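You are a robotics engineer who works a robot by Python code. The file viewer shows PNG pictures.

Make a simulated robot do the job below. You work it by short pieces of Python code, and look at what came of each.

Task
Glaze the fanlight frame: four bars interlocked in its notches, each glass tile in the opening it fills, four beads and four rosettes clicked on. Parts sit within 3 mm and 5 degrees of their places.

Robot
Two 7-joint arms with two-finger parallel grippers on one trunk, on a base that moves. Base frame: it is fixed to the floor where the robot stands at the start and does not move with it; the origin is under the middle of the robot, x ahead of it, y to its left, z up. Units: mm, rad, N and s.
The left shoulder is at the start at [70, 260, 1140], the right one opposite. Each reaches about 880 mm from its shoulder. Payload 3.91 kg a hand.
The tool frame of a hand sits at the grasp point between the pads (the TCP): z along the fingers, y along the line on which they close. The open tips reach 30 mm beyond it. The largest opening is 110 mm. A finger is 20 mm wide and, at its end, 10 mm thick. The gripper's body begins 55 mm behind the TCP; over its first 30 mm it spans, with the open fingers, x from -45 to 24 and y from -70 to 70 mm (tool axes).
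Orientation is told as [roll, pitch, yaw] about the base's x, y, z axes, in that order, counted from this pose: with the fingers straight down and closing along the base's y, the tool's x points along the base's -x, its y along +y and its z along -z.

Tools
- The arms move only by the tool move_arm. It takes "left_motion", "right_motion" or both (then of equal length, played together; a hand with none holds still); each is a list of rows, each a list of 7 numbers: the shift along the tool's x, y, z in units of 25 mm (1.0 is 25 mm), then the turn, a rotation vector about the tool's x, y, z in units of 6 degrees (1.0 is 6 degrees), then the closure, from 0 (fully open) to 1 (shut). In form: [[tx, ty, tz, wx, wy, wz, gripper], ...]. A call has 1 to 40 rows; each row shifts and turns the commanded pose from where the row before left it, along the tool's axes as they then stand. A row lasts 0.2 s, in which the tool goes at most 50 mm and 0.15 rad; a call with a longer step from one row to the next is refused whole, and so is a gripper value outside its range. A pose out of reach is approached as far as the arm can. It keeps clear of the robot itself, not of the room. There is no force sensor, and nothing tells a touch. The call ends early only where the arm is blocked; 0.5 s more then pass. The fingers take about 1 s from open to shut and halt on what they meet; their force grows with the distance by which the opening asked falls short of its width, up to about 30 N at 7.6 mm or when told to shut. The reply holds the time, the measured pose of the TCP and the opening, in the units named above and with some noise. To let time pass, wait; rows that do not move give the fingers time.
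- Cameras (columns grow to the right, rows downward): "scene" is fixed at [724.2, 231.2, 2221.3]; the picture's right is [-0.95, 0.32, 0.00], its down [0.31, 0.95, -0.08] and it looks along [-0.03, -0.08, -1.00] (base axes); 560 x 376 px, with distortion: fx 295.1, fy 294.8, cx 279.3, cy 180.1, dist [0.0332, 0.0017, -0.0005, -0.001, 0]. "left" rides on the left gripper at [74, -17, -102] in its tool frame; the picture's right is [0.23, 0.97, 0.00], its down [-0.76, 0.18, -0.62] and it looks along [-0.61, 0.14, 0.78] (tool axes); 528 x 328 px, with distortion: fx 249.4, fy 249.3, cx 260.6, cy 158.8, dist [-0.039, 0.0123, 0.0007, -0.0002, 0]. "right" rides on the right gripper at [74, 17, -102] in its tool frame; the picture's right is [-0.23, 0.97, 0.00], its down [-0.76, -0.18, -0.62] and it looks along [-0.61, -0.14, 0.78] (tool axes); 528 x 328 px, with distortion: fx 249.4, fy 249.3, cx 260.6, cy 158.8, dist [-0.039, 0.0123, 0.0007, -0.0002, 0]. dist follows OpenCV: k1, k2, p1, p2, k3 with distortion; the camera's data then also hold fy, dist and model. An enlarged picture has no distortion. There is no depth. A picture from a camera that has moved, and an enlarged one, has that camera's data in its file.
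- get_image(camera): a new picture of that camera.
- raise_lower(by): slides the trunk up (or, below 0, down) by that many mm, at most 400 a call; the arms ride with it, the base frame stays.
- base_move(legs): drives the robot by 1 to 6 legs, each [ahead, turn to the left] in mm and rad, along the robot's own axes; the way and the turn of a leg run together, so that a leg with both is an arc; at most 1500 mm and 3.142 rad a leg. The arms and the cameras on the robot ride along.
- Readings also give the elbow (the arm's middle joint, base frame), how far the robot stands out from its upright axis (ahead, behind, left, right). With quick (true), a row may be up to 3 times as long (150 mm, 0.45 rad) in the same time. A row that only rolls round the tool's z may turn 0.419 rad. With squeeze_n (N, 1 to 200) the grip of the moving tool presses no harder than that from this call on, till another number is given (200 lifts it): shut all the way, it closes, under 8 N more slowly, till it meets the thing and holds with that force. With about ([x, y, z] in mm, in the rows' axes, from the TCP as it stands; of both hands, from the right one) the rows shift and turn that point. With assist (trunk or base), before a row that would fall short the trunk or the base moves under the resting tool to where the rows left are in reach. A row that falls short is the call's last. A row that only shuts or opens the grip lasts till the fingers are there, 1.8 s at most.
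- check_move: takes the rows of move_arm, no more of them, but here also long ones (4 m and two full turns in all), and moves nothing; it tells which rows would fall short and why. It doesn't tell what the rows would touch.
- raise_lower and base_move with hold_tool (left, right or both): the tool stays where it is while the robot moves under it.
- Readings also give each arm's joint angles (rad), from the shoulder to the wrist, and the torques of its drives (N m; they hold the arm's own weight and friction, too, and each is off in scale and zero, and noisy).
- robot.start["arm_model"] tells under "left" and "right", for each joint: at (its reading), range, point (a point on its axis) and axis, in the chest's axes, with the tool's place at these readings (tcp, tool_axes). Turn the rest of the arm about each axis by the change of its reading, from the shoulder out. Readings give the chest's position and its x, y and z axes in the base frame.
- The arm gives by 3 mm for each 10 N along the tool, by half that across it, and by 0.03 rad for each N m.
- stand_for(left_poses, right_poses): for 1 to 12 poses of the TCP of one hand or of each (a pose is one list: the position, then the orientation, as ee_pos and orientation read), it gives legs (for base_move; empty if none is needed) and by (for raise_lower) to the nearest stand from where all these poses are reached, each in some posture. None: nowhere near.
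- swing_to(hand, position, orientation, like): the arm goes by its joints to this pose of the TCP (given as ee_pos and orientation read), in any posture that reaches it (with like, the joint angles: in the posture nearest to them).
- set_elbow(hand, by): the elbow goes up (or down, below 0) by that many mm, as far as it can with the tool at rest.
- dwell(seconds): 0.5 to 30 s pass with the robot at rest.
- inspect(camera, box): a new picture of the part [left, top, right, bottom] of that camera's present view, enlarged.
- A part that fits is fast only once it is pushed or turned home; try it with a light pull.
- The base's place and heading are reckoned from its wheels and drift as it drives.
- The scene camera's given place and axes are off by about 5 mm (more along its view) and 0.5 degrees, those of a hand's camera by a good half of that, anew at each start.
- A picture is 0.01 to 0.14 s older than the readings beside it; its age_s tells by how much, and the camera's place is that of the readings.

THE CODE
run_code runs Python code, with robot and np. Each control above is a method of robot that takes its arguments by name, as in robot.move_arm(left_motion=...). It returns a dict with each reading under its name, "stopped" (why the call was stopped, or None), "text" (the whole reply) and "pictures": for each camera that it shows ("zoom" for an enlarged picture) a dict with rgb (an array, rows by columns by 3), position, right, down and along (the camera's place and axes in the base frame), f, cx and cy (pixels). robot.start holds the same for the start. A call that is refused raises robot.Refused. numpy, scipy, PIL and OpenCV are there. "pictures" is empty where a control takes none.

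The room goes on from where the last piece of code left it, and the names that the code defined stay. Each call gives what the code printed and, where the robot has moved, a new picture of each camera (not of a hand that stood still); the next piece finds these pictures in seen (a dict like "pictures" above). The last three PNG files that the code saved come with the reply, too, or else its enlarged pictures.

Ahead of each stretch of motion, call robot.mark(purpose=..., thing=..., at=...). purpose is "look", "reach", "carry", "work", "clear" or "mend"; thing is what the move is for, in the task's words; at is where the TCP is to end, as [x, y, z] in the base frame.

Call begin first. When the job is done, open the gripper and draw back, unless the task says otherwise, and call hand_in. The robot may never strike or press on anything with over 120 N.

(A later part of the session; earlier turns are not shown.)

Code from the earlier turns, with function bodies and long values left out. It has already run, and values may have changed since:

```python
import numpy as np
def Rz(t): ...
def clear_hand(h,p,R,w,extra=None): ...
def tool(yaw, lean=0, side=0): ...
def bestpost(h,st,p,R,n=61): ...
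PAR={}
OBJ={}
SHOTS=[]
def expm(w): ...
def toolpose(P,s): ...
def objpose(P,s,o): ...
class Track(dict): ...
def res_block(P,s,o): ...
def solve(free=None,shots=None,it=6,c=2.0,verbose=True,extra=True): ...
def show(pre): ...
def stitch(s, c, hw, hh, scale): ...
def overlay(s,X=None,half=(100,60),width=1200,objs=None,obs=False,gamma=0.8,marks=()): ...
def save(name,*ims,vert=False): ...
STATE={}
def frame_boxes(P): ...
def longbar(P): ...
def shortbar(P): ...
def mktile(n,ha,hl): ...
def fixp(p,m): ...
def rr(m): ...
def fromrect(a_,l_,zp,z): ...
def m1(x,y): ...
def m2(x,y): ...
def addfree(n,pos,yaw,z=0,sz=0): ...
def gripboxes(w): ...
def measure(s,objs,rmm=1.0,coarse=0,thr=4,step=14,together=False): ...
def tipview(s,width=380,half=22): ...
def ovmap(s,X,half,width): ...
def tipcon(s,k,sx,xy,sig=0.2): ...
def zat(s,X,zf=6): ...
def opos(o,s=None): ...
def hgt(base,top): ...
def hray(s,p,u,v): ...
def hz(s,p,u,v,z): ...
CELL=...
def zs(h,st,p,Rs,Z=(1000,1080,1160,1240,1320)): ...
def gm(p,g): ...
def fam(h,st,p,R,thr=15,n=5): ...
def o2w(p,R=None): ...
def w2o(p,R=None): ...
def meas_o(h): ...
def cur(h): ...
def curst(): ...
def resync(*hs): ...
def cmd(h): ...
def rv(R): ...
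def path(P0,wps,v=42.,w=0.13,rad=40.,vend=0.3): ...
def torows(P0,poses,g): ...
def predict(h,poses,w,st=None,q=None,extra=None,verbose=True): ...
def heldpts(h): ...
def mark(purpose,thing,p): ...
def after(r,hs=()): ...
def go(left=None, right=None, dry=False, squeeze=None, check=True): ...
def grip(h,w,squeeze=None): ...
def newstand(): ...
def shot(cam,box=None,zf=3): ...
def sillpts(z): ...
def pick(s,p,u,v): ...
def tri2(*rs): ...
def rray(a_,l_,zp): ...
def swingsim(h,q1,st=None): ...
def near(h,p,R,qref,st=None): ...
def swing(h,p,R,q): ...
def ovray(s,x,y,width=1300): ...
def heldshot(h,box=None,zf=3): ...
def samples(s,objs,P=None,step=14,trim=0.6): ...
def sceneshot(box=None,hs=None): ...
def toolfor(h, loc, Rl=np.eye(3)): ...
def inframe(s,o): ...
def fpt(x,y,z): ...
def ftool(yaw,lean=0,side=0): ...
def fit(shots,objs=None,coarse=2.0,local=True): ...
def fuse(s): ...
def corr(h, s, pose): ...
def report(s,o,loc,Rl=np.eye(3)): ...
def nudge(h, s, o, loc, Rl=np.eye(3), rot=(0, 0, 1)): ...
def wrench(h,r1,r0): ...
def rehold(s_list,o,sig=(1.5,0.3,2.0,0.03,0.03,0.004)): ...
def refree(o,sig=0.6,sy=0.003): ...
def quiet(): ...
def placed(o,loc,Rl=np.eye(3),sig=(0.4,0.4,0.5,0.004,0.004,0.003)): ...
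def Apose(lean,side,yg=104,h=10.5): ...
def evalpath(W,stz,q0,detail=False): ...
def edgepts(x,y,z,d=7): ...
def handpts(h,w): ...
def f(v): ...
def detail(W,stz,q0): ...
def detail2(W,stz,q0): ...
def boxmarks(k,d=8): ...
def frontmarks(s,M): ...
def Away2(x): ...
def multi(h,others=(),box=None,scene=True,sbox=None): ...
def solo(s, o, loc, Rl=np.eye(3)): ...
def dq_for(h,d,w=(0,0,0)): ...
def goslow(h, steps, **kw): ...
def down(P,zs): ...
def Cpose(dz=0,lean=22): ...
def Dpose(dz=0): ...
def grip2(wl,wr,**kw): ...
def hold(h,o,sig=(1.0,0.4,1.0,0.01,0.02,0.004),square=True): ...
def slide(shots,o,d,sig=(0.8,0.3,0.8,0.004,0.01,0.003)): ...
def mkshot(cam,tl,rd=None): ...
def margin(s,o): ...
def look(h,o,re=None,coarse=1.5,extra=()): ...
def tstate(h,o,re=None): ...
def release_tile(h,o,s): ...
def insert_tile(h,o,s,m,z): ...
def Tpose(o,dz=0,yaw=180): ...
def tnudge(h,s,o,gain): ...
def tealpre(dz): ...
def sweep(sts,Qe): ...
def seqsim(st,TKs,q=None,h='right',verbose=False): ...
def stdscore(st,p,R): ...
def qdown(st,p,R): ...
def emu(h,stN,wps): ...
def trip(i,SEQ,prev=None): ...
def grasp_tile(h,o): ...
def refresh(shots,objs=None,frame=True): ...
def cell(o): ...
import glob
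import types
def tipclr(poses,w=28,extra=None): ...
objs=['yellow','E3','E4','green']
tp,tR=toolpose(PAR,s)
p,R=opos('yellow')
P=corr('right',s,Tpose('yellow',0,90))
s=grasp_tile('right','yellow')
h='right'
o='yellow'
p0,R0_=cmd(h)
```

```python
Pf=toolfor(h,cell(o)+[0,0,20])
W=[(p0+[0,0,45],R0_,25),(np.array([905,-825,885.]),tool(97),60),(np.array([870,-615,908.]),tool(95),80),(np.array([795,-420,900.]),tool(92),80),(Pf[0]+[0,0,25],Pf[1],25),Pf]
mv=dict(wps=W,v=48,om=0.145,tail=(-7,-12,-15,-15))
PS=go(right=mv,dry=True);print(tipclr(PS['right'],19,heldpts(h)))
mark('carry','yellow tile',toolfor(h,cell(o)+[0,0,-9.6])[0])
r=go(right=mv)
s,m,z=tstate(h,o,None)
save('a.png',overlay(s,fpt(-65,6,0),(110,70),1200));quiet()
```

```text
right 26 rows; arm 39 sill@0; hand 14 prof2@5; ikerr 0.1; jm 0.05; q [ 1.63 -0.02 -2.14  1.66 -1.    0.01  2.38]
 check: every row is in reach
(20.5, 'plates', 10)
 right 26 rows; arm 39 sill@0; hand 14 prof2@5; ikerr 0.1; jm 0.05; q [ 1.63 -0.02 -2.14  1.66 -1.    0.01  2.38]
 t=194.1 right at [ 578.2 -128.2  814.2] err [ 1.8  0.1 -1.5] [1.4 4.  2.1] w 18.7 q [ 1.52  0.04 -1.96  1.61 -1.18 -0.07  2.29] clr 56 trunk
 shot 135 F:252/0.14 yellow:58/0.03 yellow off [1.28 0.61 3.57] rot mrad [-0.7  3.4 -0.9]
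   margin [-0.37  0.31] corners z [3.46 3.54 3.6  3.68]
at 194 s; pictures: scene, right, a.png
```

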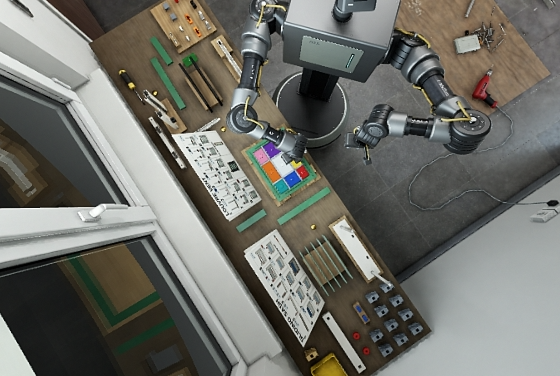

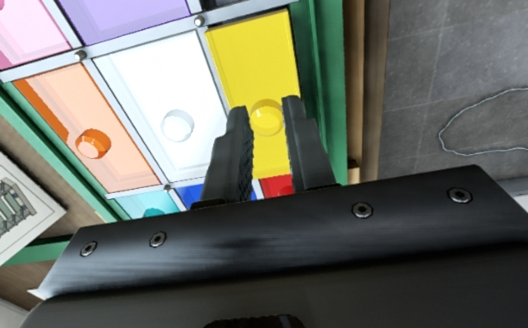

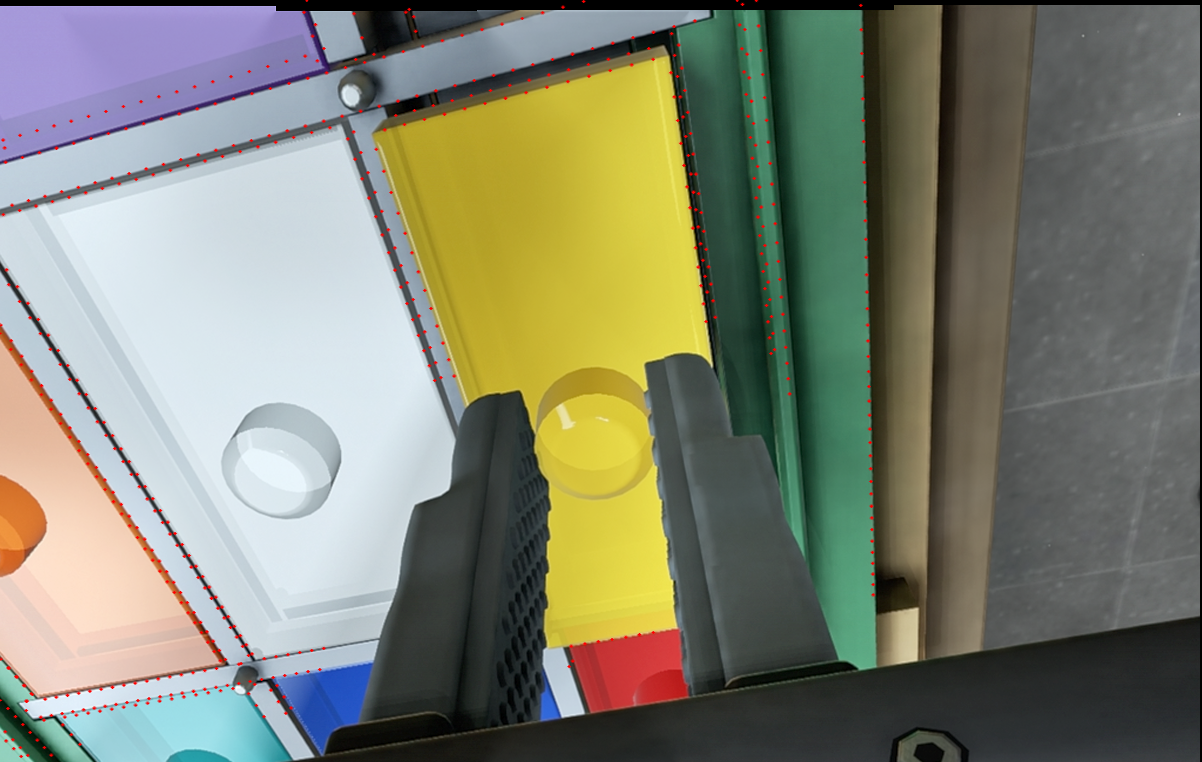

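```python
ok=insert_tile(h,o,s,m,z);s=SHOTS[-1];print(ok,inframe(s,o)[0])
save('a.png',overlay(s,fpt(-65,6,0),(110,70),1000));quiet()
```

```text
t=194.9 right at [ 577.6 -127.8  812.8] err [ 2.1  0.7 -1.8] [-0.6  2.   2.1] w 18.7 q [ 1.52  0.04 -1.96  1.62 -1.18 -0.08  2.3 ] clr 56 trunk
 shot 136 F:227/0.21 yellow:58/0.03 yellow off [-0.05  0.07  2.57] rot mrad [-1.4  1.9 -1.1]
   margin [0.85 0.85] corners z [2.46 2.61 2.54 2.68]
 t=195.8 right at [ 576.5 -128.5  808.6] err [ 0.9  0.1 -0.6] [-0.6  4.   2.1] w 18.7 q [ 1.51  0.04 -1.97  1.61 -1.18 -0.08  2.29] clr 56 trunk
 shot 137 F:213/0.18 yellow:44/0.07 yellow off [-0.43 -0.22 -2.18] rot mrad [-1.2  0.8 -0.3]
   margin [0.51 0.71] corners z [-2.26 -2.13 -2.22 -2.1 ]
 t=196.6 right at [ 574.9 -127.9  800.7] err [-0.9  0.6  0.1] [1.4 2.  2.1] w 18.7 q [ 1.49  0.03 -1.98  1.59 -1.17 -0.09  2.28] clr 55 trunk
 shot 138 F:207/0.16 yellow:45/0.02 yellow off [-0.2   0.34 -9.51] rot mrad [ 6.  -3.2 -0.2]
   margin [0.75 0.6 ] corners z [-9.14 -9.75 -9.28 -9.88]
True [-65.06   6.4   -9.51]
at 197 s; pictures: scene, right, a.png
```

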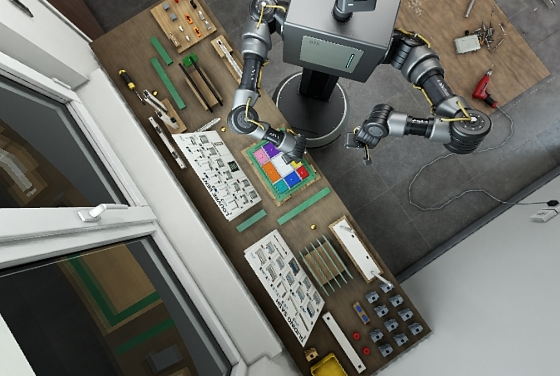

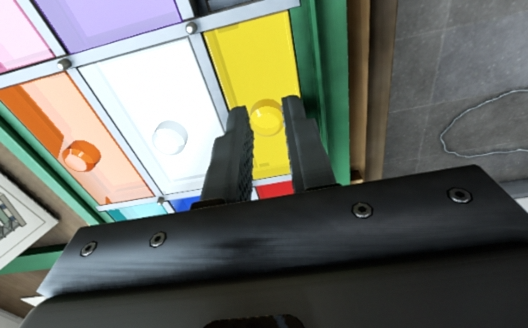

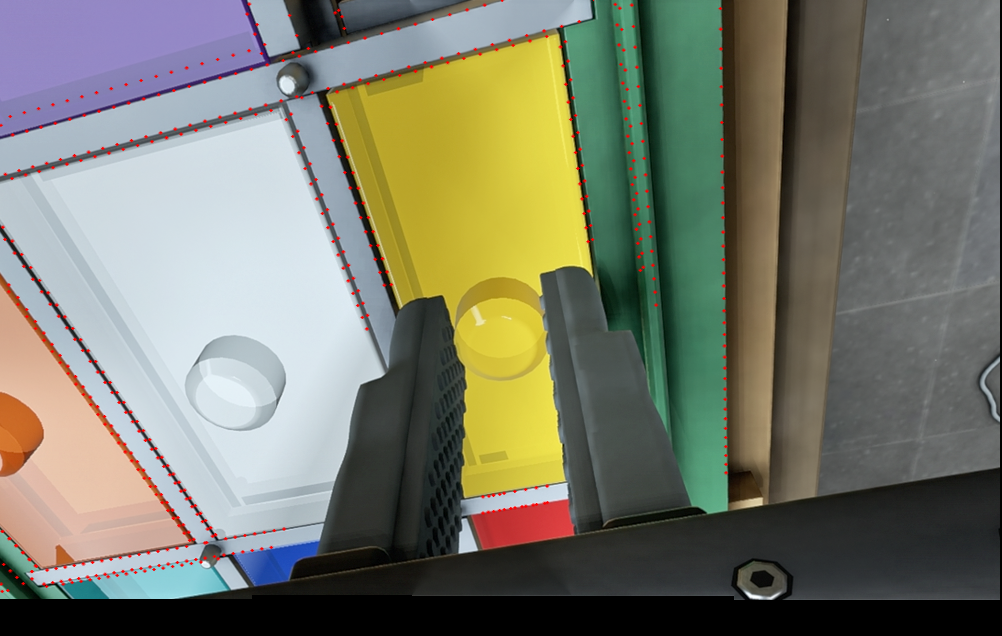

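```python
mark('clear','yellow tile',cur(h)[0]);release_tile(h,o,s)
d=dict(state=STATE)
for k in CELL:
    if STATE[k][0]=='in': t,R=inframe(d,k);print(k,np.round(t,2),np.round(rv(R)*1e3,1),np.round(cell(k),1))
p0,R0_=cmd(h);print(opos('green')[0],np.degrees(PAR['green.y']))
for yw in (180,0):
  Pg=Tpose('green',0,yw);print(yw,clear_hand(h,*Pg,28),bestpost(h,curst(),*Pg))
```

```text
t=197.4 right at [ 575.9 -129.3  799.7] err [ 0.1 -0.8 -0.9] [ 1.4  0.9 -0.9] w 28.1 q [ 1.49  0.03 -1.98  1.6  -1.17 -0.1   2.28] clr 55 trunk
red [-64.82  92.52  -9.44] [-2.2  4.8 -0.7] [-64.9  93.9   0. ]
blue [-4.18 92.74 -9.43] [5.9 8.  3.4] [-3.6 93.9  0. ]
teal [61.46 94.09 -9.6 ] [ 0.   0.  -2.5] [61.2 93.9  0. ]
yellow [-65.06   6.4   -9.6 ] [ 0.   0.  -0.2] [-64.9   6.1   0. ]
white [-3.33  6.46 -9.64] [ 0.4 -1.7 -1.1] [-3.6  6.1  0. ]
orange [61.77  6.72 -9.41] [ 5.3 -3.1  1. ] [61.2  6.1  0. ]
purple [ -4.03 -89.23  -9.84] [-2.9  5.5 -2.2] [ -3.6 -87.8   0. ]
pink [ 61.76 -87.45  -9.71] [0.4 0.6 2.9] [ 61.2 -87.8   0. ]
[ 721.54 -841.49  742.23] 89.80873517169951
180 (np.float64(13.8), 'plates') (np.float64(39.18603302858338), array([ 2.23,  1.17,  2.17,  1.83,  0.34,  0.  , -2.19]))
0 (np.float64(1.5), 'plates') (np.float64(39.186033028583566), array([ 0.46,  1.84, -1.69,  1.83, -0.34,  0.  ,  0.68]))
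at 197 s; pictures: scene, right
```

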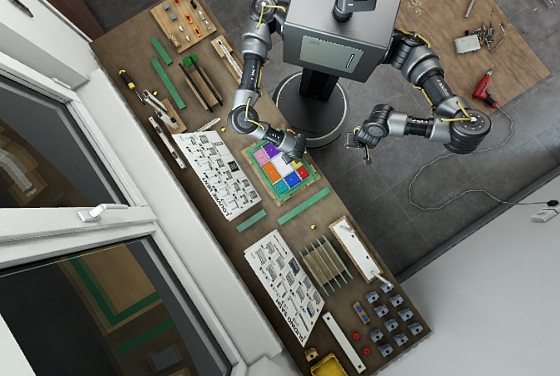

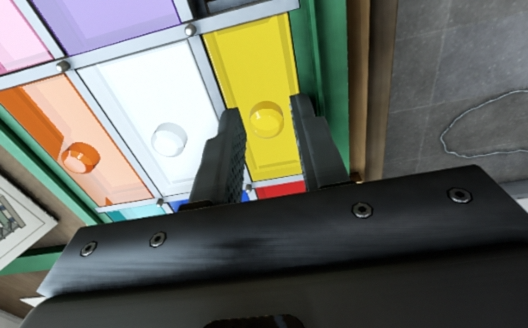

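```python
def Gpose(dz=0,lean=10,o='green',yaw=0,h0=1.9):
    p,R=opos(o);Q=R@tool(yaw,lean);return p+[0,0,PAR['t_h']+h0+dz]-Q[:,2]*30,Q
for ln in (8,10,12): print(ln,clear_hand(h,*Gpose(0,ln),28))
Pg=Gpose(30)
for via in ([(690,-300,890),(790,-520,915),(785,-760,915),(725,-868,890)],[(700,-330,895),(745,-560,915),(735,-800,915)],[(660,-330,895),(660,-600,900),(690,-860,890)]):
    W=[(p0+[0,0,45],R0_,25)]+[(np.array(v,float),tool(90,10*(i+1)/len(via)),70) for i,v in enumerate(via)]+[(Pg[0]+[0,-8,40],Pg[1],30),Pg]
    try:
        PS=go(right=dict(wps=W,v=48),dry=True);print(tipclr(PS['right']))
    except Exception as e: print('E',e)
```

```text
8 (np.float64(14.2), 'plates')
10 (np.float64(17.5), 'plates')
12 (np.float64(20.8), 'plates')
 right 22 rows; arm 56 trunk@0; hand 16 plates@17; ikerr 0.1; jm 0.07; q [ 1.44  2.07 -2.06  1.74 -0.9   0.13  0.36]
 check: every row is in reach
(16.5, 'plates', 17)
 right 21 rows; arm 56 trunk@0; hand 17 plates@16; ikerr 0.1; jm 0.10; q [ 1.65  2.13 -2.08  1.71 -1.1   0.06  0.29]
 check: every row is in reach
(17.0, 'plates', 16)
 right 21 rows; arm 56 trunk@0; hand 4 plates@16; ikerr 50.2; jm 0.07; q [ 0.1   1.91 -1.59  1.79  0.04  0.26  0.72]
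 check: right hand would fall short: row 10, 11, 12, 13, 14, 15, 16 (row 10: joint 3, 4 at its end (1 is at the shoulder); short by 47.0 mm and 0.017 rad; another posture of the arm reaches the last pose; with assist the robot looks for a place from which the rows are in reach)
(3.8, 'plates', 16)
at 197 s; pictures: scene
```

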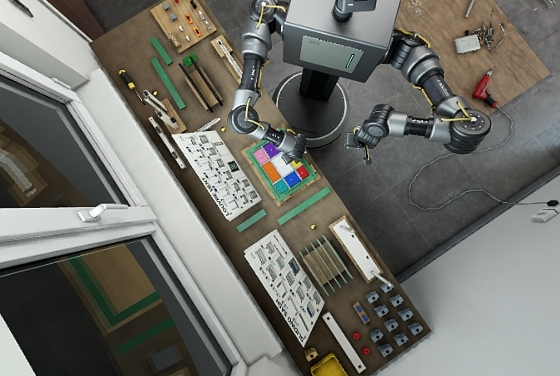

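```python
via=[(700,-330,895),(755,-560,920),(738,-810,920)]
W=[(p0+[0,0,45],R0_,25)]+[(np.array(v,float),tool(90,10*(i+1)/len(via)),70) for i,v in enumerate(via)]+[(Pg[0]+[0,-12,45],Pg[1],30),Pg]
PS=go(right=dict(wps=W,v=48),dry=True);print(tipclr(PS['right']))
mark('reach','green tile',Gpose(0)[0])
r=go(right=dict(wps=W,v=48))
s=shot('right');objs=['green','E3','E4']
print(measure(s,objs,0.9,5))
save('a.png',overlay(s,None,width=1300));quiet()
```

```text
right 21 rows; arm 56 trunk@0; hand 23 plates@16; ikerr 0.1; jm 0.06; q [ 1.69  2.14 -2.08  1.71 -1.13  0.05  0.28]
 check: every row is in reach
(23.4, 'plates', 16)
 right 21 rows; arm 56 trunk@0; hand 23 plates@16; ikerr 0.1; jm 0.06; q [ 1.69  2.14 -2.08  1.71 -1.13  0.05  0.28]
 t=202.1 right at [ 722.1 -848.4  813.2] err [ 0.6 -1.7  0.1] [-2.8  1.8 -2.7] w 28.1 q [ 1.44  2.07 -2.05  1.74 -0.92  0.13  0.36] clr 78 plates
green:73/1.10[-0.2, 1.2] E3:102/1.42[-0.2, 1.8] E4:38/1.17[-1.2, 0.6]
at 202 s; pictures: scene, right, a.png
```

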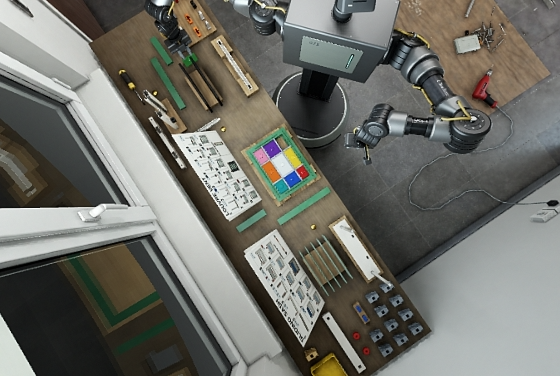

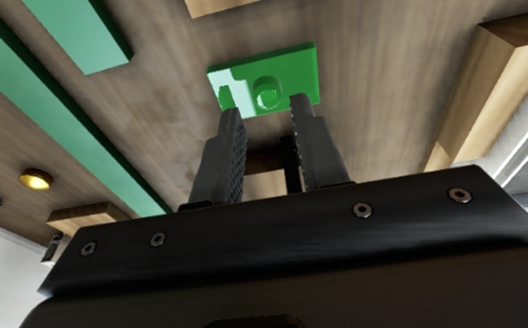

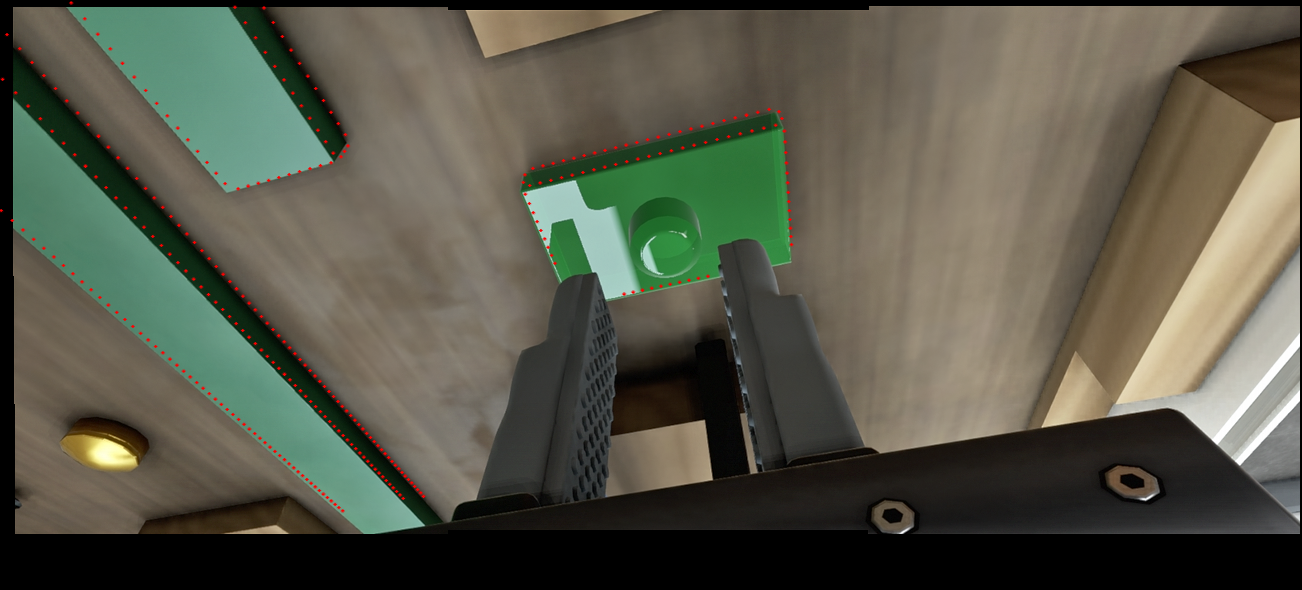

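```python
fr=lambda k:k.startswith(('sh%d_'%s['id'],'E3.','E4.','green.'))
solve(free=fr,verbose=False,it=3);print(measure(s,objs,0.9));solve(free=fr,verbose=False,it=3)
show(('sh%d_'%s['id'],'green.','E3.','E4.'))
tp,tR=toolpose(PAR,s);p,R=opos('green');dd=R.T@(tp+tR[:,2]*30-p);print('tips',dd)
assert abs(dd[:2]).max()<4 and 37<dd[2]<46
P=corr('right',s,Gpose(0,h0=1.6));print(P[0],cmd('right')[0])
r=go(right=dict(wps=[P],v=20),check=False)
s=shot(h);objs=[k for k in s['state'] if s['state'][k][0]=='free']
for c in (3,0):
    m=measure(s,objs,0.9,c);solve(free=lambda k:k.startswith(('sh%d_'%s['id'],'green.')),verbose=False,it=3)
tp,tR=toolpose(PAR,s);p,R=opos('green');dd=R.T@(tp+tR[:,2]*30-p);print(m,'tips',dd);quiet()
```

```text
green:73/0.13 E3:100/0.08 E4:38/0.04
E3.a=881.09(0.08) E3.l=-800.08(0.18) E3.y=-0.0460(0.0009) E3.z=0.0000(0.0000) E4.a=815.86(0.14) E4.l=-961.64(0.05) E4.y=1.5810(0.0022) E4.z=0.0000(0.0000) green.a=721.35(0.10) green.l=-840.99(0.11) green.y=1.5589(0.0041) green.z=0.9859(0.0977) sh139_0=-0.67(0.12) sh139_1=0.04(0.12) sh139_2=-0.92(0.15) sh139_3=0.0001(0.0007) sh139_4=0.0005(0.0007) sh139_5=0.0004(0.0007)
tips [-2.   -1.25 40.44]
[ 720.16 -844.78  783.59] [ 721.52 -846.7   813.06]
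 t=203.4 right at [ 722.5 -846.8  784.6] err [ 2.4 -2.   1. ] [-0.2  0.  -1.7] w 28.1 q [ 1.49  2.04 -2.18  1.69 -0.83  0.13  0.35] clr 58 plates
E3:96/0.31 E4:13/0.09 green:68/0.08 tips [-0.11 -0.8  11.64]
at 203 s; pictures: scene, right
```

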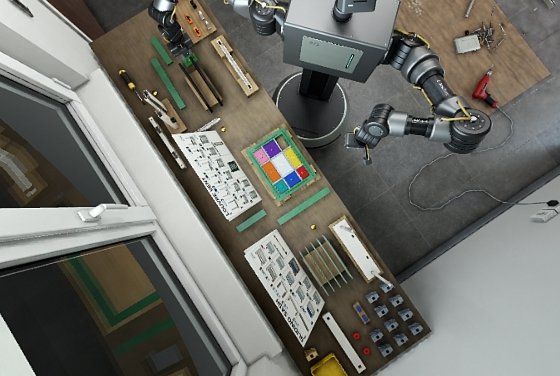

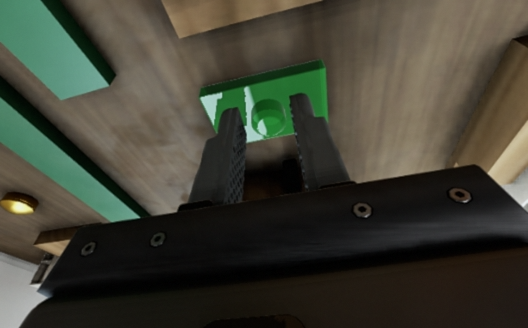

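```python
o='green'
r=grip(h,0);hold(h,o,(0.8,0.8,0.6,0.008,0.008,0.015),square=False);s=look(h,o,coarse=2.5);print();quiet()
show(STATE[o][1]);p0,R0_=cmd(h)
for Rl in (np.eye(3),Rz(np.pi)):
    Pf=toolfor(h,cell(o)+[0,0,20],Rl);print('cam dir',np.round(Pf[1][:,0],2))
    if Pf[1][0,0]<0: continue
    via=[(738,-815,925),(755,-560,925),(705,-360,895)]
    W=[(p0+[0,-14,75],R0_,30)]+[(np.array(v,float),tool(y,10),70) for y,v in zip((95,125,155),via)]+[(Pf[0]+[0,0,25],Pf[1],25),Pf]
    mv=dict(wps=W,v=48,om=0.145,tail=(-7,-12,-15,-15))
    PS=go(right=mv,dry=True);print(tipclr(PS['right'],19,heldpts(h)));RL=Rl
```

```text
t=204.2 right at [ 722.3 -846.7  784.7] err [ 2.2 -1.9  1.1] [-0.2  2.  -1.4] w 18.8 q [ 1.49  2.04 -2.18  1.69 -0.83  0.13  0.35] clr 58 plates
 shot 141 green:68/0.06 
h115green_0=-0.11(0.12) h115green_1=-1.12(0.08) h115green_2=-0.92(0.20) h115green_3=-0.0002(0.0071) h115green_4=-0.0015(0.0048) h115green_5=-0.0092(0.0040)
cam dir [-0.98  0.02 -0.18]
cam dir [ 0.98 -0.02 -0.18]
 right 24 rows; arm 73 plates@0; hand 9 plates@3; ikerr 0.1; jm 0.09; q [ 1.45  0.35 -1.86  1.92 -1.18 -0.09  0.7 ]
 check: every row is in reach
(9.2, 'plates', 3)
at 204 s; pictures: scene, right
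```

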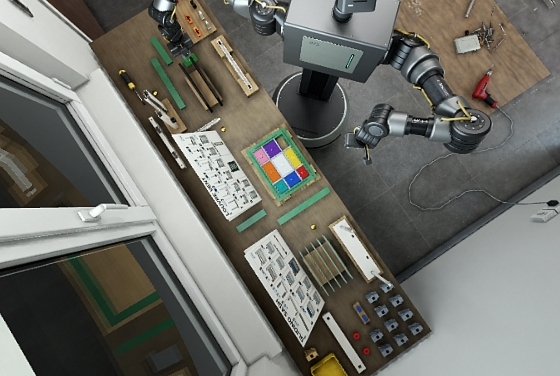

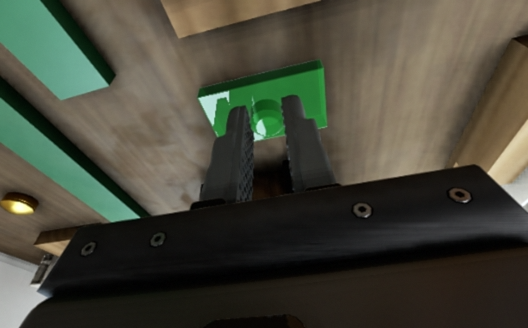

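```python
k=STATE[o];STATE[o]=k[:3]+(k[3]@Rz(np.pi),)+k[4:]
Pf=toolfor(h,cell(o)+[0,0,20]);print(Pf[1][:,0])
via=[(742,-790,928),(755,-560,928),(700,-380,900)]
W=[(p0+[0,-20,128],R0_,35)]+[(np.array(v,float),tool(y,10),70) for y,v in zip((98,128,158),via)]+[(Pf[0]+[0,0,25],Pf[1],25),Pf]
mv=dict(wps=W,v=48,om=0.145,tail=(-7,-12,-15,-15))
PS=go(right=mv,dry=True);c=tipclr(PS['right'],19,heldpts(h));print(c);assert c[0]>15
mark('carry','green tile',toolfor(h,cell(o)+[0,0,-9.6])[0])
r=go(right=mv)
s,m,z=tstate(h,o,None)
save('a.png',overlay(s,fpt(-65,-88,0),(110,70),1200));quiet()
```

```text
[ 0.98 -0.02 -0.18]
 right 24 rows; arm 73 plates@0; hand 19 plates@10; ikerr 0.1; jm 0.06; q [ 1.44  0.35 -1.86  1.92 -1.18 -0.09  0.7 ]
 check: every row is in reach
(19.1, 'plates', 10)
 right 24 rows; arm 73 plates@0; hand 19 plates@10; ikerr 0.1; jm 0.06; q [ 1.44  0.35 -1.86  1.92 -1.18 -0.09  0.7 ]
 t=209.3 right at [ 583.3 -221.7  815.6] err [1.8 0.3 0. ] [ 1.   0.6 -4. ] w 18.8 q [ 1.43  0.35 -1.85  1.91 -1.19 -0.1   0.69] clr 97 trunk
 shot 142 F:299/0.18 green:68/0.12 green off [1.61 0.13 4.76] rot mrad [ 0.4  0.3 -1.2]
   margin [-0.7   0.79] corners z [4.76 4.73 4.78 4.75]
at 209 s; pictures: scene, right, a.png
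```

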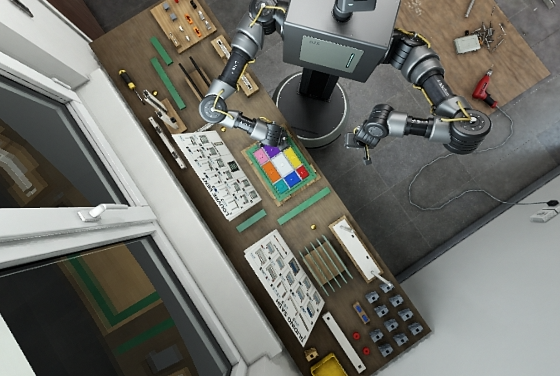

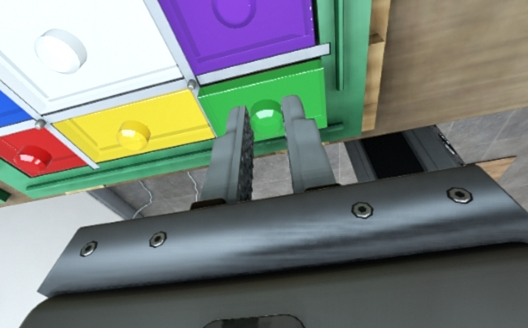

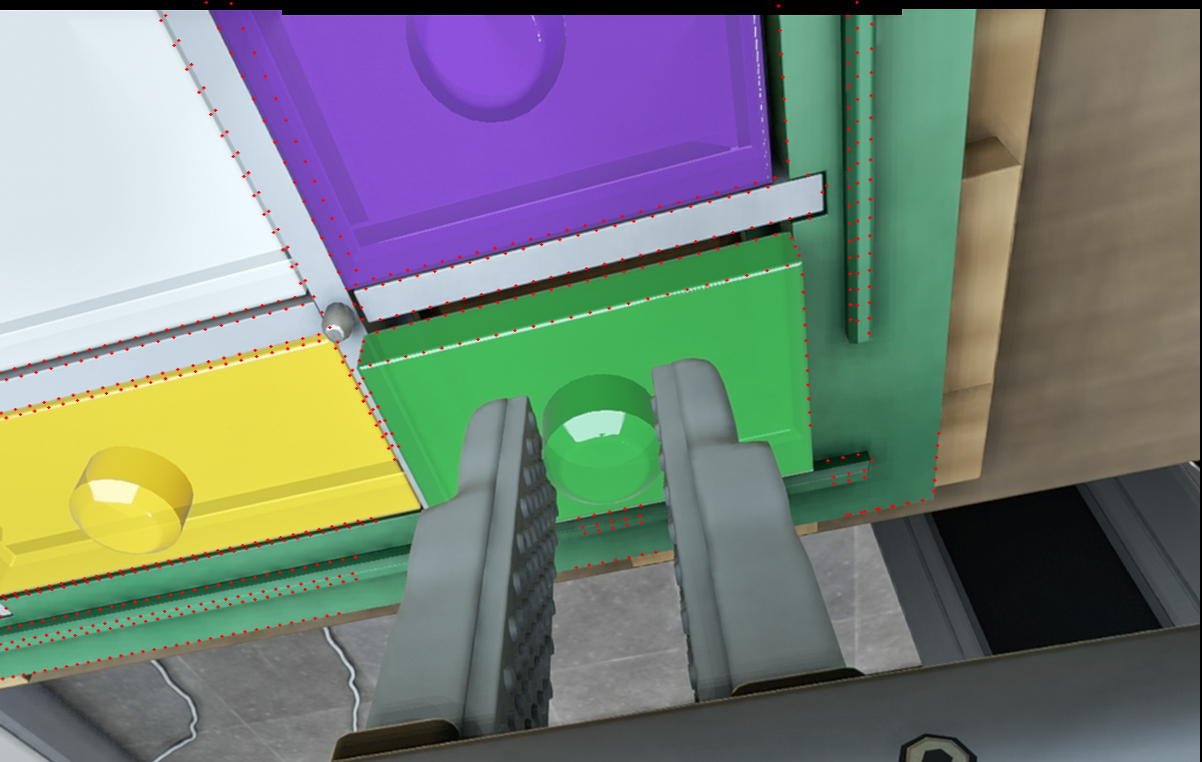

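```python
ok=insert_tile(h,o,s,m,z);s=SHOTS[-1];print(ok,inframe(s,o)[0])
save('a.png',overlay(s,fpt(-65,-88,0),(110,70),1000));quiet()
```

```text
t=209.8 right at [ 581.1 -223.3  813.5] err [ 0.7 -1.3  0.2] [ 1.   0.6 -4. ] w 18.8 q [ 1.42  0.35 -1.85  1.91 -1.18 -0.11  0.69] clr 97 trunk
 shot 143 F:303/0.17 green:68/0.06 green off [ 0.37 -0.09  3.48] rot mrad [ 1.   1.1 -1.1]
   margin [0.54 0.83] corners z [3.49 3.42 3.54 3.47]
 t=210.8 right at [ 581.2 -221.2  806.6] err [ 0.9  0.8 -0.4] [ 1.   0.6 -6. ] w 18.8 q [ 1.41  0.35 -1.86  1.89 -1.18 -0.12  0.68] clr 97 trunk
 shot 144 F:317/0.17 green:43/0.03 green off [ 0.72  0.54 -3.08] rot mrad [ 4.1  3.9 -2.8]
   margin [0.13 0.35] corners z [-3.02 -3.3  -2.85 -3.14]
 t=211.5 right at [ 581.  -223.2  800.9] err [ 0.9 -1.   1.6] [-1.   0.6 -3.7] w 18.8 q [ 1.4   0.34 -1.86  1.88 -1.17 -0.12  0.66] clr 96 trunk
 shot 145 F:277/0.32 green:41/0.01 green off [ 0.9  -0.8  -8.65] rot mrad [ 1.7  1.8 -1.8]
   margin [-0.02  0.11] corners z [-8.63 -8.75 -8.56 -8.68]
True [-63.96 -88.6   -8.65]
at 212 s; pictures: scene, right, a.png
```

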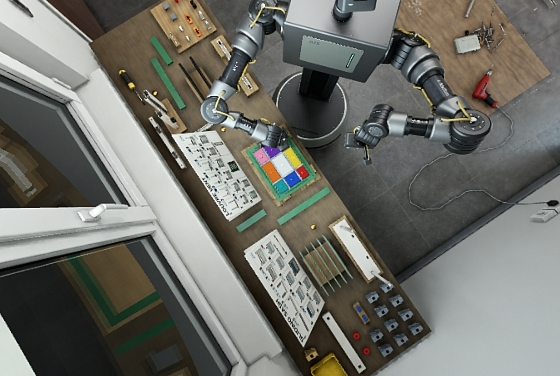

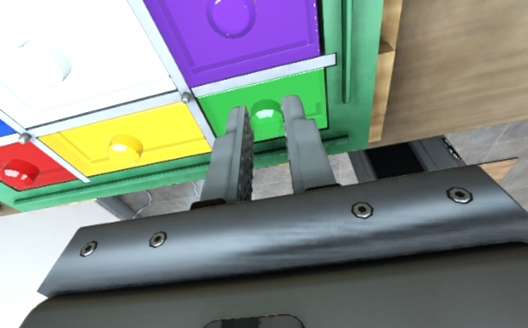

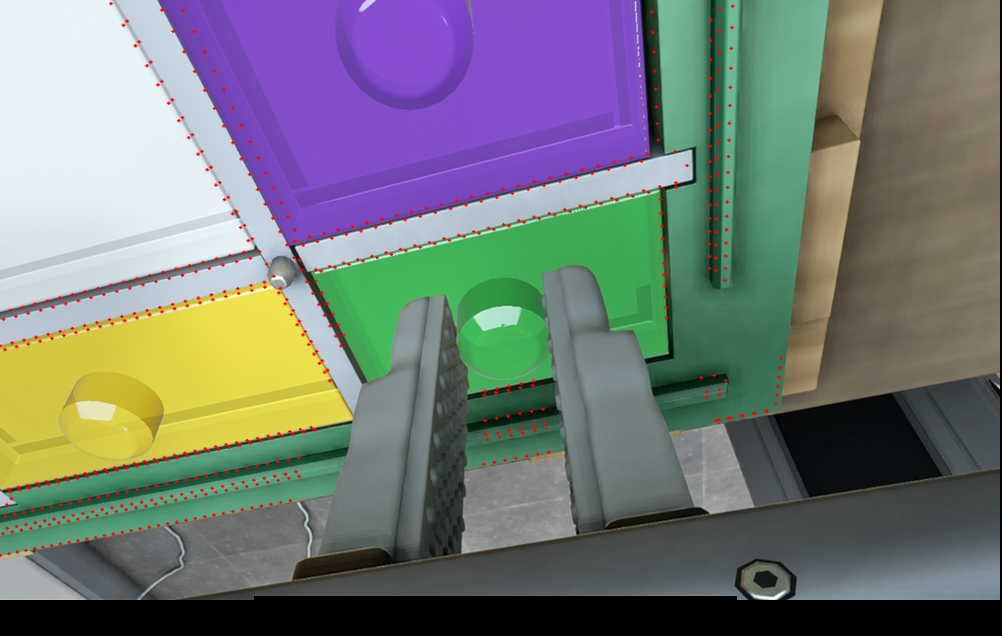

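```python
mark('clear','green tile',cur(h)[0]);release_tile(h,o,s)
s=shot(h);refresh([s])
d=dict(state=STATE)
for k in list(CELL)+list('ABCD'):
    t,R=inframe(d,k);print(k,np.round(t,2),np.round(rv(R)*1e3,1))
print(opos('F')[0],np.degrees(PAR[STATE['F'][1]+'y']))
save('a.png',overlay(s,fpt(-65,-88,0),(110,70),1000,objs=[]))
z1=robot.inspect(camera='scene',box=[175,120,270,230]);z2=robot.inspect(camera='scene',box=[240,222,335,345])
save('b.png',np.asarray(z1['pictures']['zoom']['rgb']),np.asarray(z2['pictures']['zoom']['rgb']))
print(sorted(glob.glob('*.png')))
```

```text
t=212.3 right at [ 580.7 -223.   800.7] err [ 0.6 -0.8  1.4] [ 1.   0.6 -4. ] w 27.6 q [ 1.4   0.34 -1.86  1.88 -1.17 -0.13  0.66] clr 96 trunk
['F:253/0.23 B:98/0.02 C:28/0.03 D:43/0.11 red:25/0.09 blue:3/0.03 yellow:73/0.08 white:50/0.02 green:41/0.03 purple:2/0.00']
red [-65.02  92.68  -9.65] [ -1.5  -1.5 -15.8]
blue [-4.4  92.74 -9.4 ] [5.7 8.1 0.3]
teal [61.46 94.09 -9.6 ] [ 0.   0.  -2.5]
yellow [-64.56   5.66  -9.37] [  4.6   4.9 -11.2]
white [-2.93  5.72 -9.65] [ 3.1 -1.6 -4.8]
orange [61.77  6.72 -9.41] [ 5.3 -3.1  1. ]
green [-64.53 -89.14  -9.12] [ 0.6  2.2 -2.9]
purple [ -4.02 -90.05  -9.81] [-2.8  5.7  5.8]
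pink [ 61.76 -87.45  -9.71] [0.4 0.6 2.9]
A [ 32.45  -0.04 -15.56] [0.4 5.4 1.1]
B [-39.38  -0.79 -15.38] [-1.3  1.8 -1.4]
C [  0.3   60.57 -15.71] [7.7 1.8 0.7]
D [  0.03 -48.96 -15.54] [ 1.  -0.8  1.4]
[ 641.42 -134.6   768.97] -0.5436554539485885
['_.png', 'a.png', 'b.png', 'f0.png', 'f1.png', 'f2.png', 'floor.png', 'floorR.png', 'g.png', 'g2.png', 'm0.png', 'm1.png', 'm2.png', 'v.png', 'v2.png']
at 212 s; pictures: scene, right, a.png, b.png
```

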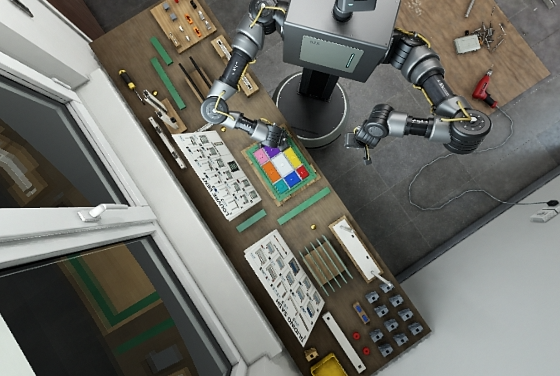

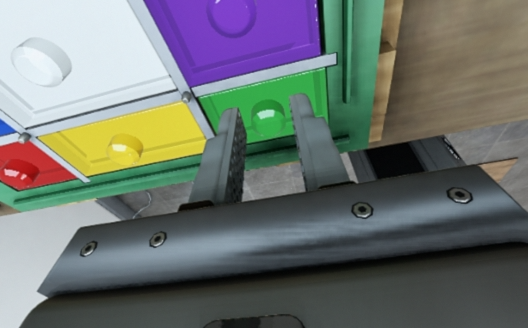

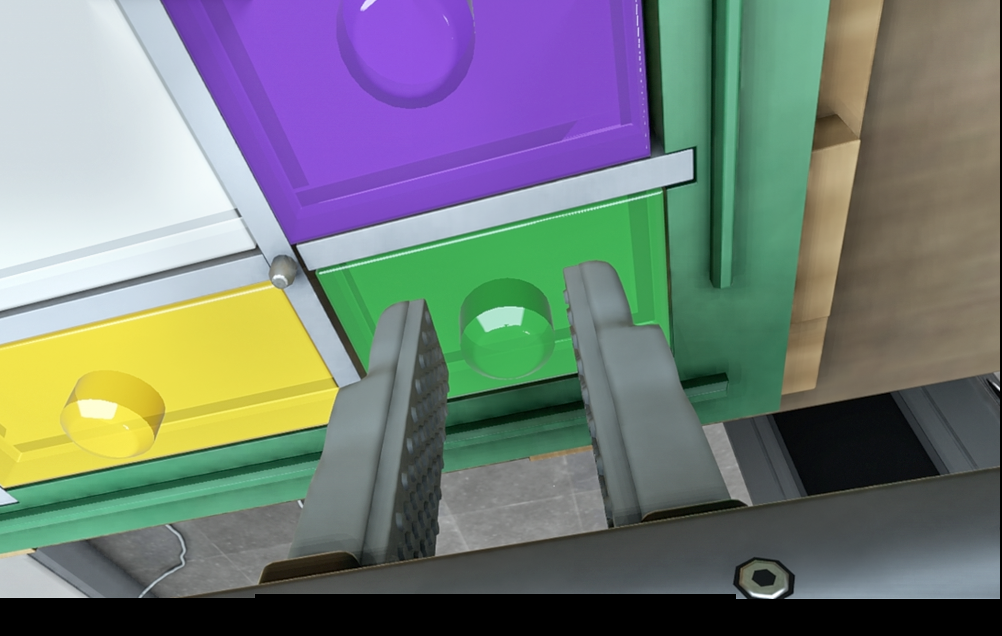

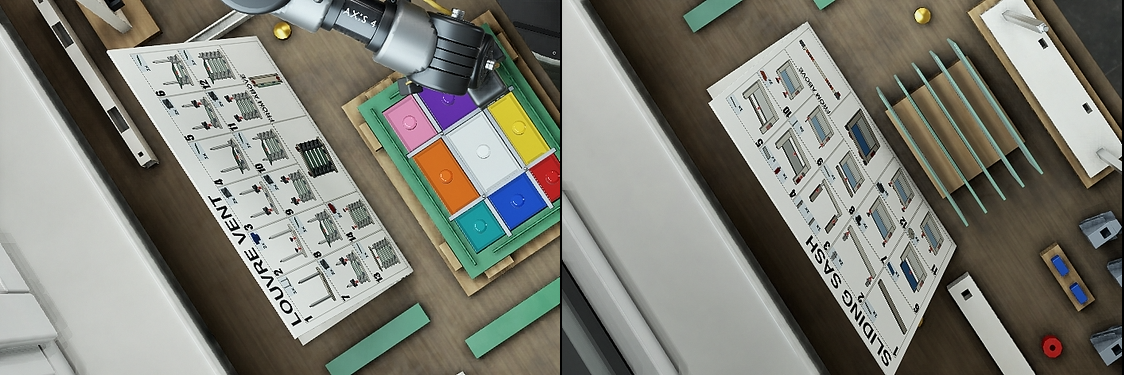

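```python
print(np.round(np.array(OBJ['F'](PAR),float),2));print(np.round(np.array(OBJ['E3'](PAR),float),2),np.round(np.array(OBJ['E4'](PAR),float),2))
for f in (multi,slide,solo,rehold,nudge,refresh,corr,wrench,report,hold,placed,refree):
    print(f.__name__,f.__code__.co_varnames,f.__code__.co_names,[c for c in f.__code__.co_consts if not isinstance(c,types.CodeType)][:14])
s=SHOTS[-1]
save('a.png',overlay(s,fpt(-66,-134,2),(14,14),500,objs=[],gamma=0.6),overlay(s,fpt(-97,-134,2),(14,14),500,objs=[],gamma=0.6))
s2=[x for x in SHOTS if x['id']==139][0];s1=[x for x in SHOTS if x['id']==132][0]
p,R=opos('E4')
save('b.png',overlay(s2,p+R@[-80,0,5],(24,18),600,objs=[],gamma=0.5),overlay(s2,p+R@[0,0,5],(60,45),600,objs=[],gamma=0.5));quiet()
```

```text
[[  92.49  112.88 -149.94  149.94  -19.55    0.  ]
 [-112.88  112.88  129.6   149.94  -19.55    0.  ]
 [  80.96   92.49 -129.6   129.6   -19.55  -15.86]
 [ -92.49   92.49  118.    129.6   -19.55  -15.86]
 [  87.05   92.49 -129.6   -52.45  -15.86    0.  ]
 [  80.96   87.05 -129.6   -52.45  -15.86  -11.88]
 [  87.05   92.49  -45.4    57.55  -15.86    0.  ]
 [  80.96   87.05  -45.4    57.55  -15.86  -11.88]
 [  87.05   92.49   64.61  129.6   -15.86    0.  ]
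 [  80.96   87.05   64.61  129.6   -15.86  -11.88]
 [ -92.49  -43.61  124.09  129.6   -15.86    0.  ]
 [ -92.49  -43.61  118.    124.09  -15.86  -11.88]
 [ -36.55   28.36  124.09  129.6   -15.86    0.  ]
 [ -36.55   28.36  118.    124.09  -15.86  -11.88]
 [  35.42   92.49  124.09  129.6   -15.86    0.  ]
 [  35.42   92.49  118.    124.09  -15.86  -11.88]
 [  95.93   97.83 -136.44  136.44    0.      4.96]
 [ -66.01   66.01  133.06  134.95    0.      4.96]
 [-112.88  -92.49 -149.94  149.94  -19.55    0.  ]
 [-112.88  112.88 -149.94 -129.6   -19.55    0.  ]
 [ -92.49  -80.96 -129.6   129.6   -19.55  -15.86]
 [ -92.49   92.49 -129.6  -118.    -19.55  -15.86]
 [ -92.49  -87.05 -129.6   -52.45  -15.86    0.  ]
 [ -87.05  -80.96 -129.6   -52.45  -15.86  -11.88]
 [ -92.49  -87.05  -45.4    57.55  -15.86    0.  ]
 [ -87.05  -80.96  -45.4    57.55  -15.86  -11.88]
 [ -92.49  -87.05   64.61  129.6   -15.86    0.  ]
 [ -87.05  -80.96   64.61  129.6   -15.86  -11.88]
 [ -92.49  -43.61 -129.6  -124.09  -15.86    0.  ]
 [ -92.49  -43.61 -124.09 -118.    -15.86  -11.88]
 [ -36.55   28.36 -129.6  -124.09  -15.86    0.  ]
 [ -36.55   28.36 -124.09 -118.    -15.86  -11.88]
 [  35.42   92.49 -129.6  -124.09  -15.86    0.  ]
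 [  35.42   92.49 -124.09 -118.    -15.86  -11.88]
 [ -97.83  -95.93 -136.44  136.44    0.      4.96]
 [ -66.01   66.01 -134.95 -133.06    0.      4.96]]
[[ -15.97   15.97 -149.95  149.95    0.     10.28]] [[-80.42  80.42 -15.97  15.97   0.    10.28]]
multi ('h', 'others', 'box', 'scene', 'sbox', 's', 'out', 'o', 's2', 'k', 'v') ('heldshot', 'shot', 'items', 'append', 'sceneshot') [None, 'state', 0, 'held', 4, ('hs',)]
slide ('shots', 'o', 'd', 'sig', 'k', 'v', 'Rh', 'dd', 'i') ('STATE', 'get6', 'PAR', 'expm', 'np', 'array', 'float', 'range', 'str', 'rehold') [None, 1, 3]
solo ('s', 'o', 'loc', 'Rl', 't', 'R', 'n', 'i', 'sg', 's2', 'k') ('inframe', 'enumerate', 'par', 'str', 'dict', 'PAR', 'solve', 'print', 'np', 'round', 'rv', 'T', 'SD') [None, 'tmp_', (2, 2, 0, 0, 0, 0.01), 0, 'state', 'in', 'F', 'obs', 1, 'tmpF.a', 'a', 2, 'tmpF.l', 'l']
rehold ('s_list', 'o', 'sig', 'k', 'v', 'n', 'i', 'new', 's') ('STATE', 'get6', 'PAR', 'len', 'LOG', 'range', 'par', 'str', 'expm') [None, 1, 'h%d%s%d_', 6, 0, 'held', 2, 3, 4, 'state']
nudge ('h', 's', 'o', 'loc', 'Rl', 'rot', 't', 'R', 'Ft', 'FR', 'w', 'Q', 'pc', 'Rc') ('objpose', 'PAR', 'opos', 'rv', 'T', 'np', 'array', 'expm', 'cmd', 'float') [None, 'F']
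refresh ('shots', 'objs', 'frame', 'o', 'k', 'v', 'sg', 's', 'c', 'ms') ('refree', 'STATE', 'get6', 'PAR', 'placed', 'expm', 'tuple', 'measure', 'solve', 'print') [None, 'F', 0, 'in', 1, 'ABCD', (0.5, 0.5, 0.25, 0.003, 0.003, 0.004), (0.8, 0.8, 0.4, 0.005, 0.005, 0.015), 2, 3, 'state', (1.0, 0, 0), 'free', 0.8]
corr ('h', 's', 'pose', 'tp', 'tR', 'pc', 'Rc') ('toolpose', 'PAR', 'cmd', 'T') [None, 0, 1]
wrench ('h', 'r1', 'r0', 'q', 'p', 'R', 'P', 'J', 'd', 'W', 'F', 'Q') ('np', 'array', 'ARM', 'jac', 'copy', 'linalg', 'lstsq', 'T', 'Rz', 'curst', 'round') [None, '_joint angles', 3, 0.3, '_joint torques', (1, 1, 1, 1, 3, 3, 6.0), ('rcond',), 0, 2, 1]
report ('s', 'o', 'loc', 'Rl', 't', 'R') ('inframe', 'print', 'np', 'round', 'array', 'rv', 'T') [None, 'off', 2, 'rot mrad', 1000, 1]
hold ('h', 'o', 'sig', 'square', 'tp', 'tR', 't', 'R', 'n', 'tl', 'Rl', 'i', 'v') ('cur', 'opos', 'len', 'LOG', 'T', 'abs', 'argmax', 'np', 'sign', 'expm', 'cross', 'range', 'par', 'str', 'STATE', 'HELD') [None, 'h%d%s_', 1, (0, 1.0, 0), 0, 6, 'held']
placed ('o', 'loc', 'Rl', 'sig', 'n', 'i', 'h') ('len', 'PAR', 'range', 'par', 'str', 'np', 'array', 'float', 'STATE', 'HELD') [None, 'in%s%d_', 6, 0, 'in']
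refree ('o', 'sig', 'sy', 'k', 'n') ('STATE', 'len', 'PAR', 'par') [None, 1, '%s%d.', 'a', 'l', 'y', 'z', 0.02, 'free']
at 212 s; pictures: a.png, b.png
```

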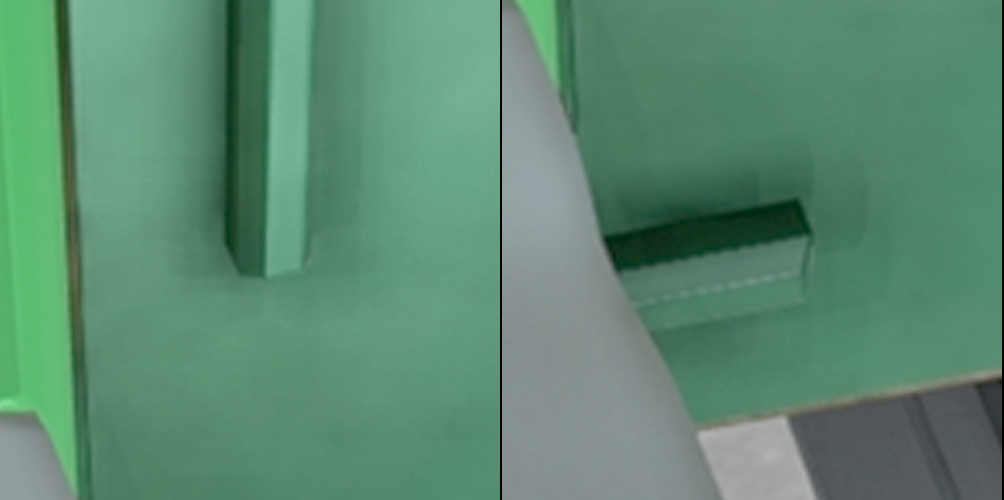

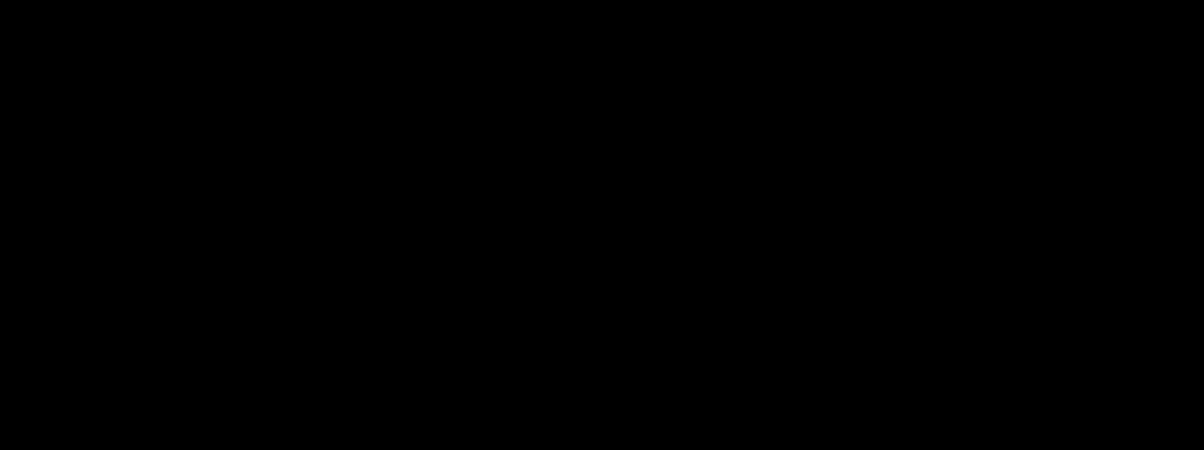

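```python
def Epose(o,off,dz=0,yaw=90,lean=0,h0=1.8):
    p,R=opos(o);Q=R@tool(yaw,lean);return p+R@np.array([off[0],off[1],h0+dz])-Q[:,2]*30,Q
p0,R0_=cmd(h);Pg=Epose('E3',(0,-18),32)
W=[(p0+[0,0,45],R0_,25),(np.array([715,-380,895.]),tool(150,6),80),(np.array([835,-530,905.]),tool(120,2),80),(np.array([868,-745,880.]),tool(95),60),(Pg[0]+[0,0,25],Pg[1],25),Pg]
mv=dict(wps=W,v=48,om=0.145,w=46,wfrom=1.2)
PS=go(right=mv,dry=True);c=tipclr(PS['right'],46);print(c);assert c[0]>15
```

```text
right 19 rows; arm 66 prof2@18; hand 16 plates@9; ikerr 0.0; jm 0.08; q [ 1.55  1.63 -2.13  1.3  -1.01  0.15  0.47]
 check: every row is in reach
(16.5, 'plates', 9)
at 212 s; pictures: scene
```

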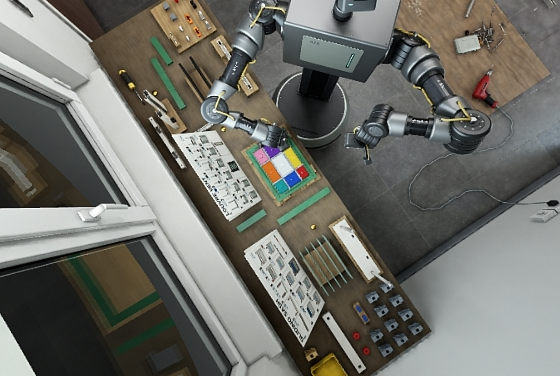

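```python
mark('reach','long bead',Epose('E3',(0,-18))[0])
r=go(right=mv)
s=shot('right');objs=['E3','E4']
print(measure(s,objs,0.9,5))
fr=lambda k:k.startswith(('sh%d_'%s['id'],'E3.','E4.'))
solve(free=fr,verbose=False,it=3);print(measure(s,objs,0.9));solve(free=fr,verbose=False,it=3)
show(('sh%d_'%s['id'],'E3.','E4.'))
tp,tR=toolpose(PAR,s);p,R=opos('E3');dd=R.T@(tp+tR[:,2]*30-p);print('tips',dd,rv((R@tool(90)).T@tR)*1e3)
save('a.png',overlay(s,None,width=1300));quiet()
```

```text
right 19 rows; arm 66 prof2@18; hand 16 plates@9; ikerr 0.0; jm 0.08; q [ 1.55  1.63 -2.13  1.3  -1.01  0.15  0.47]
 t=216.6 right at [ 880.3 -818.8  805.8] err [ 0.1 -0.8  0.7] [-1.3 -0.2  1.6] w 45.8 q [ 1.45  1.63 -2.02  1.3  -1.02  0.15  0.47] clr 65 prof2
E3:90/0.65[1.0, 1.2]
E3:89/0.06
E3.a=881.08(0.06) E3.l=-800.08(0.18) E3.y=-0.0460(0.0008) E3.z=0.0000(0.0000) E4.a=815.88(0.13) E4.l=-961.66(0.04) E4.y=1.5813(0.0022) E4.z=0.0000(0.0000) sh147_0=0.68(0.11) sh147_1=-0.03(0.45) sh147_2=-0.18(0.39) sh147_3=-0.0000(0.0008) sh147_4=-0.0001(0.0008) sh147_5=0.0001(0.0008)
tips [  0.64 -19.13  34.56] [-0.84  1.42 -1.9 ]
at 217 s; pictures: scene, right, a.png
```

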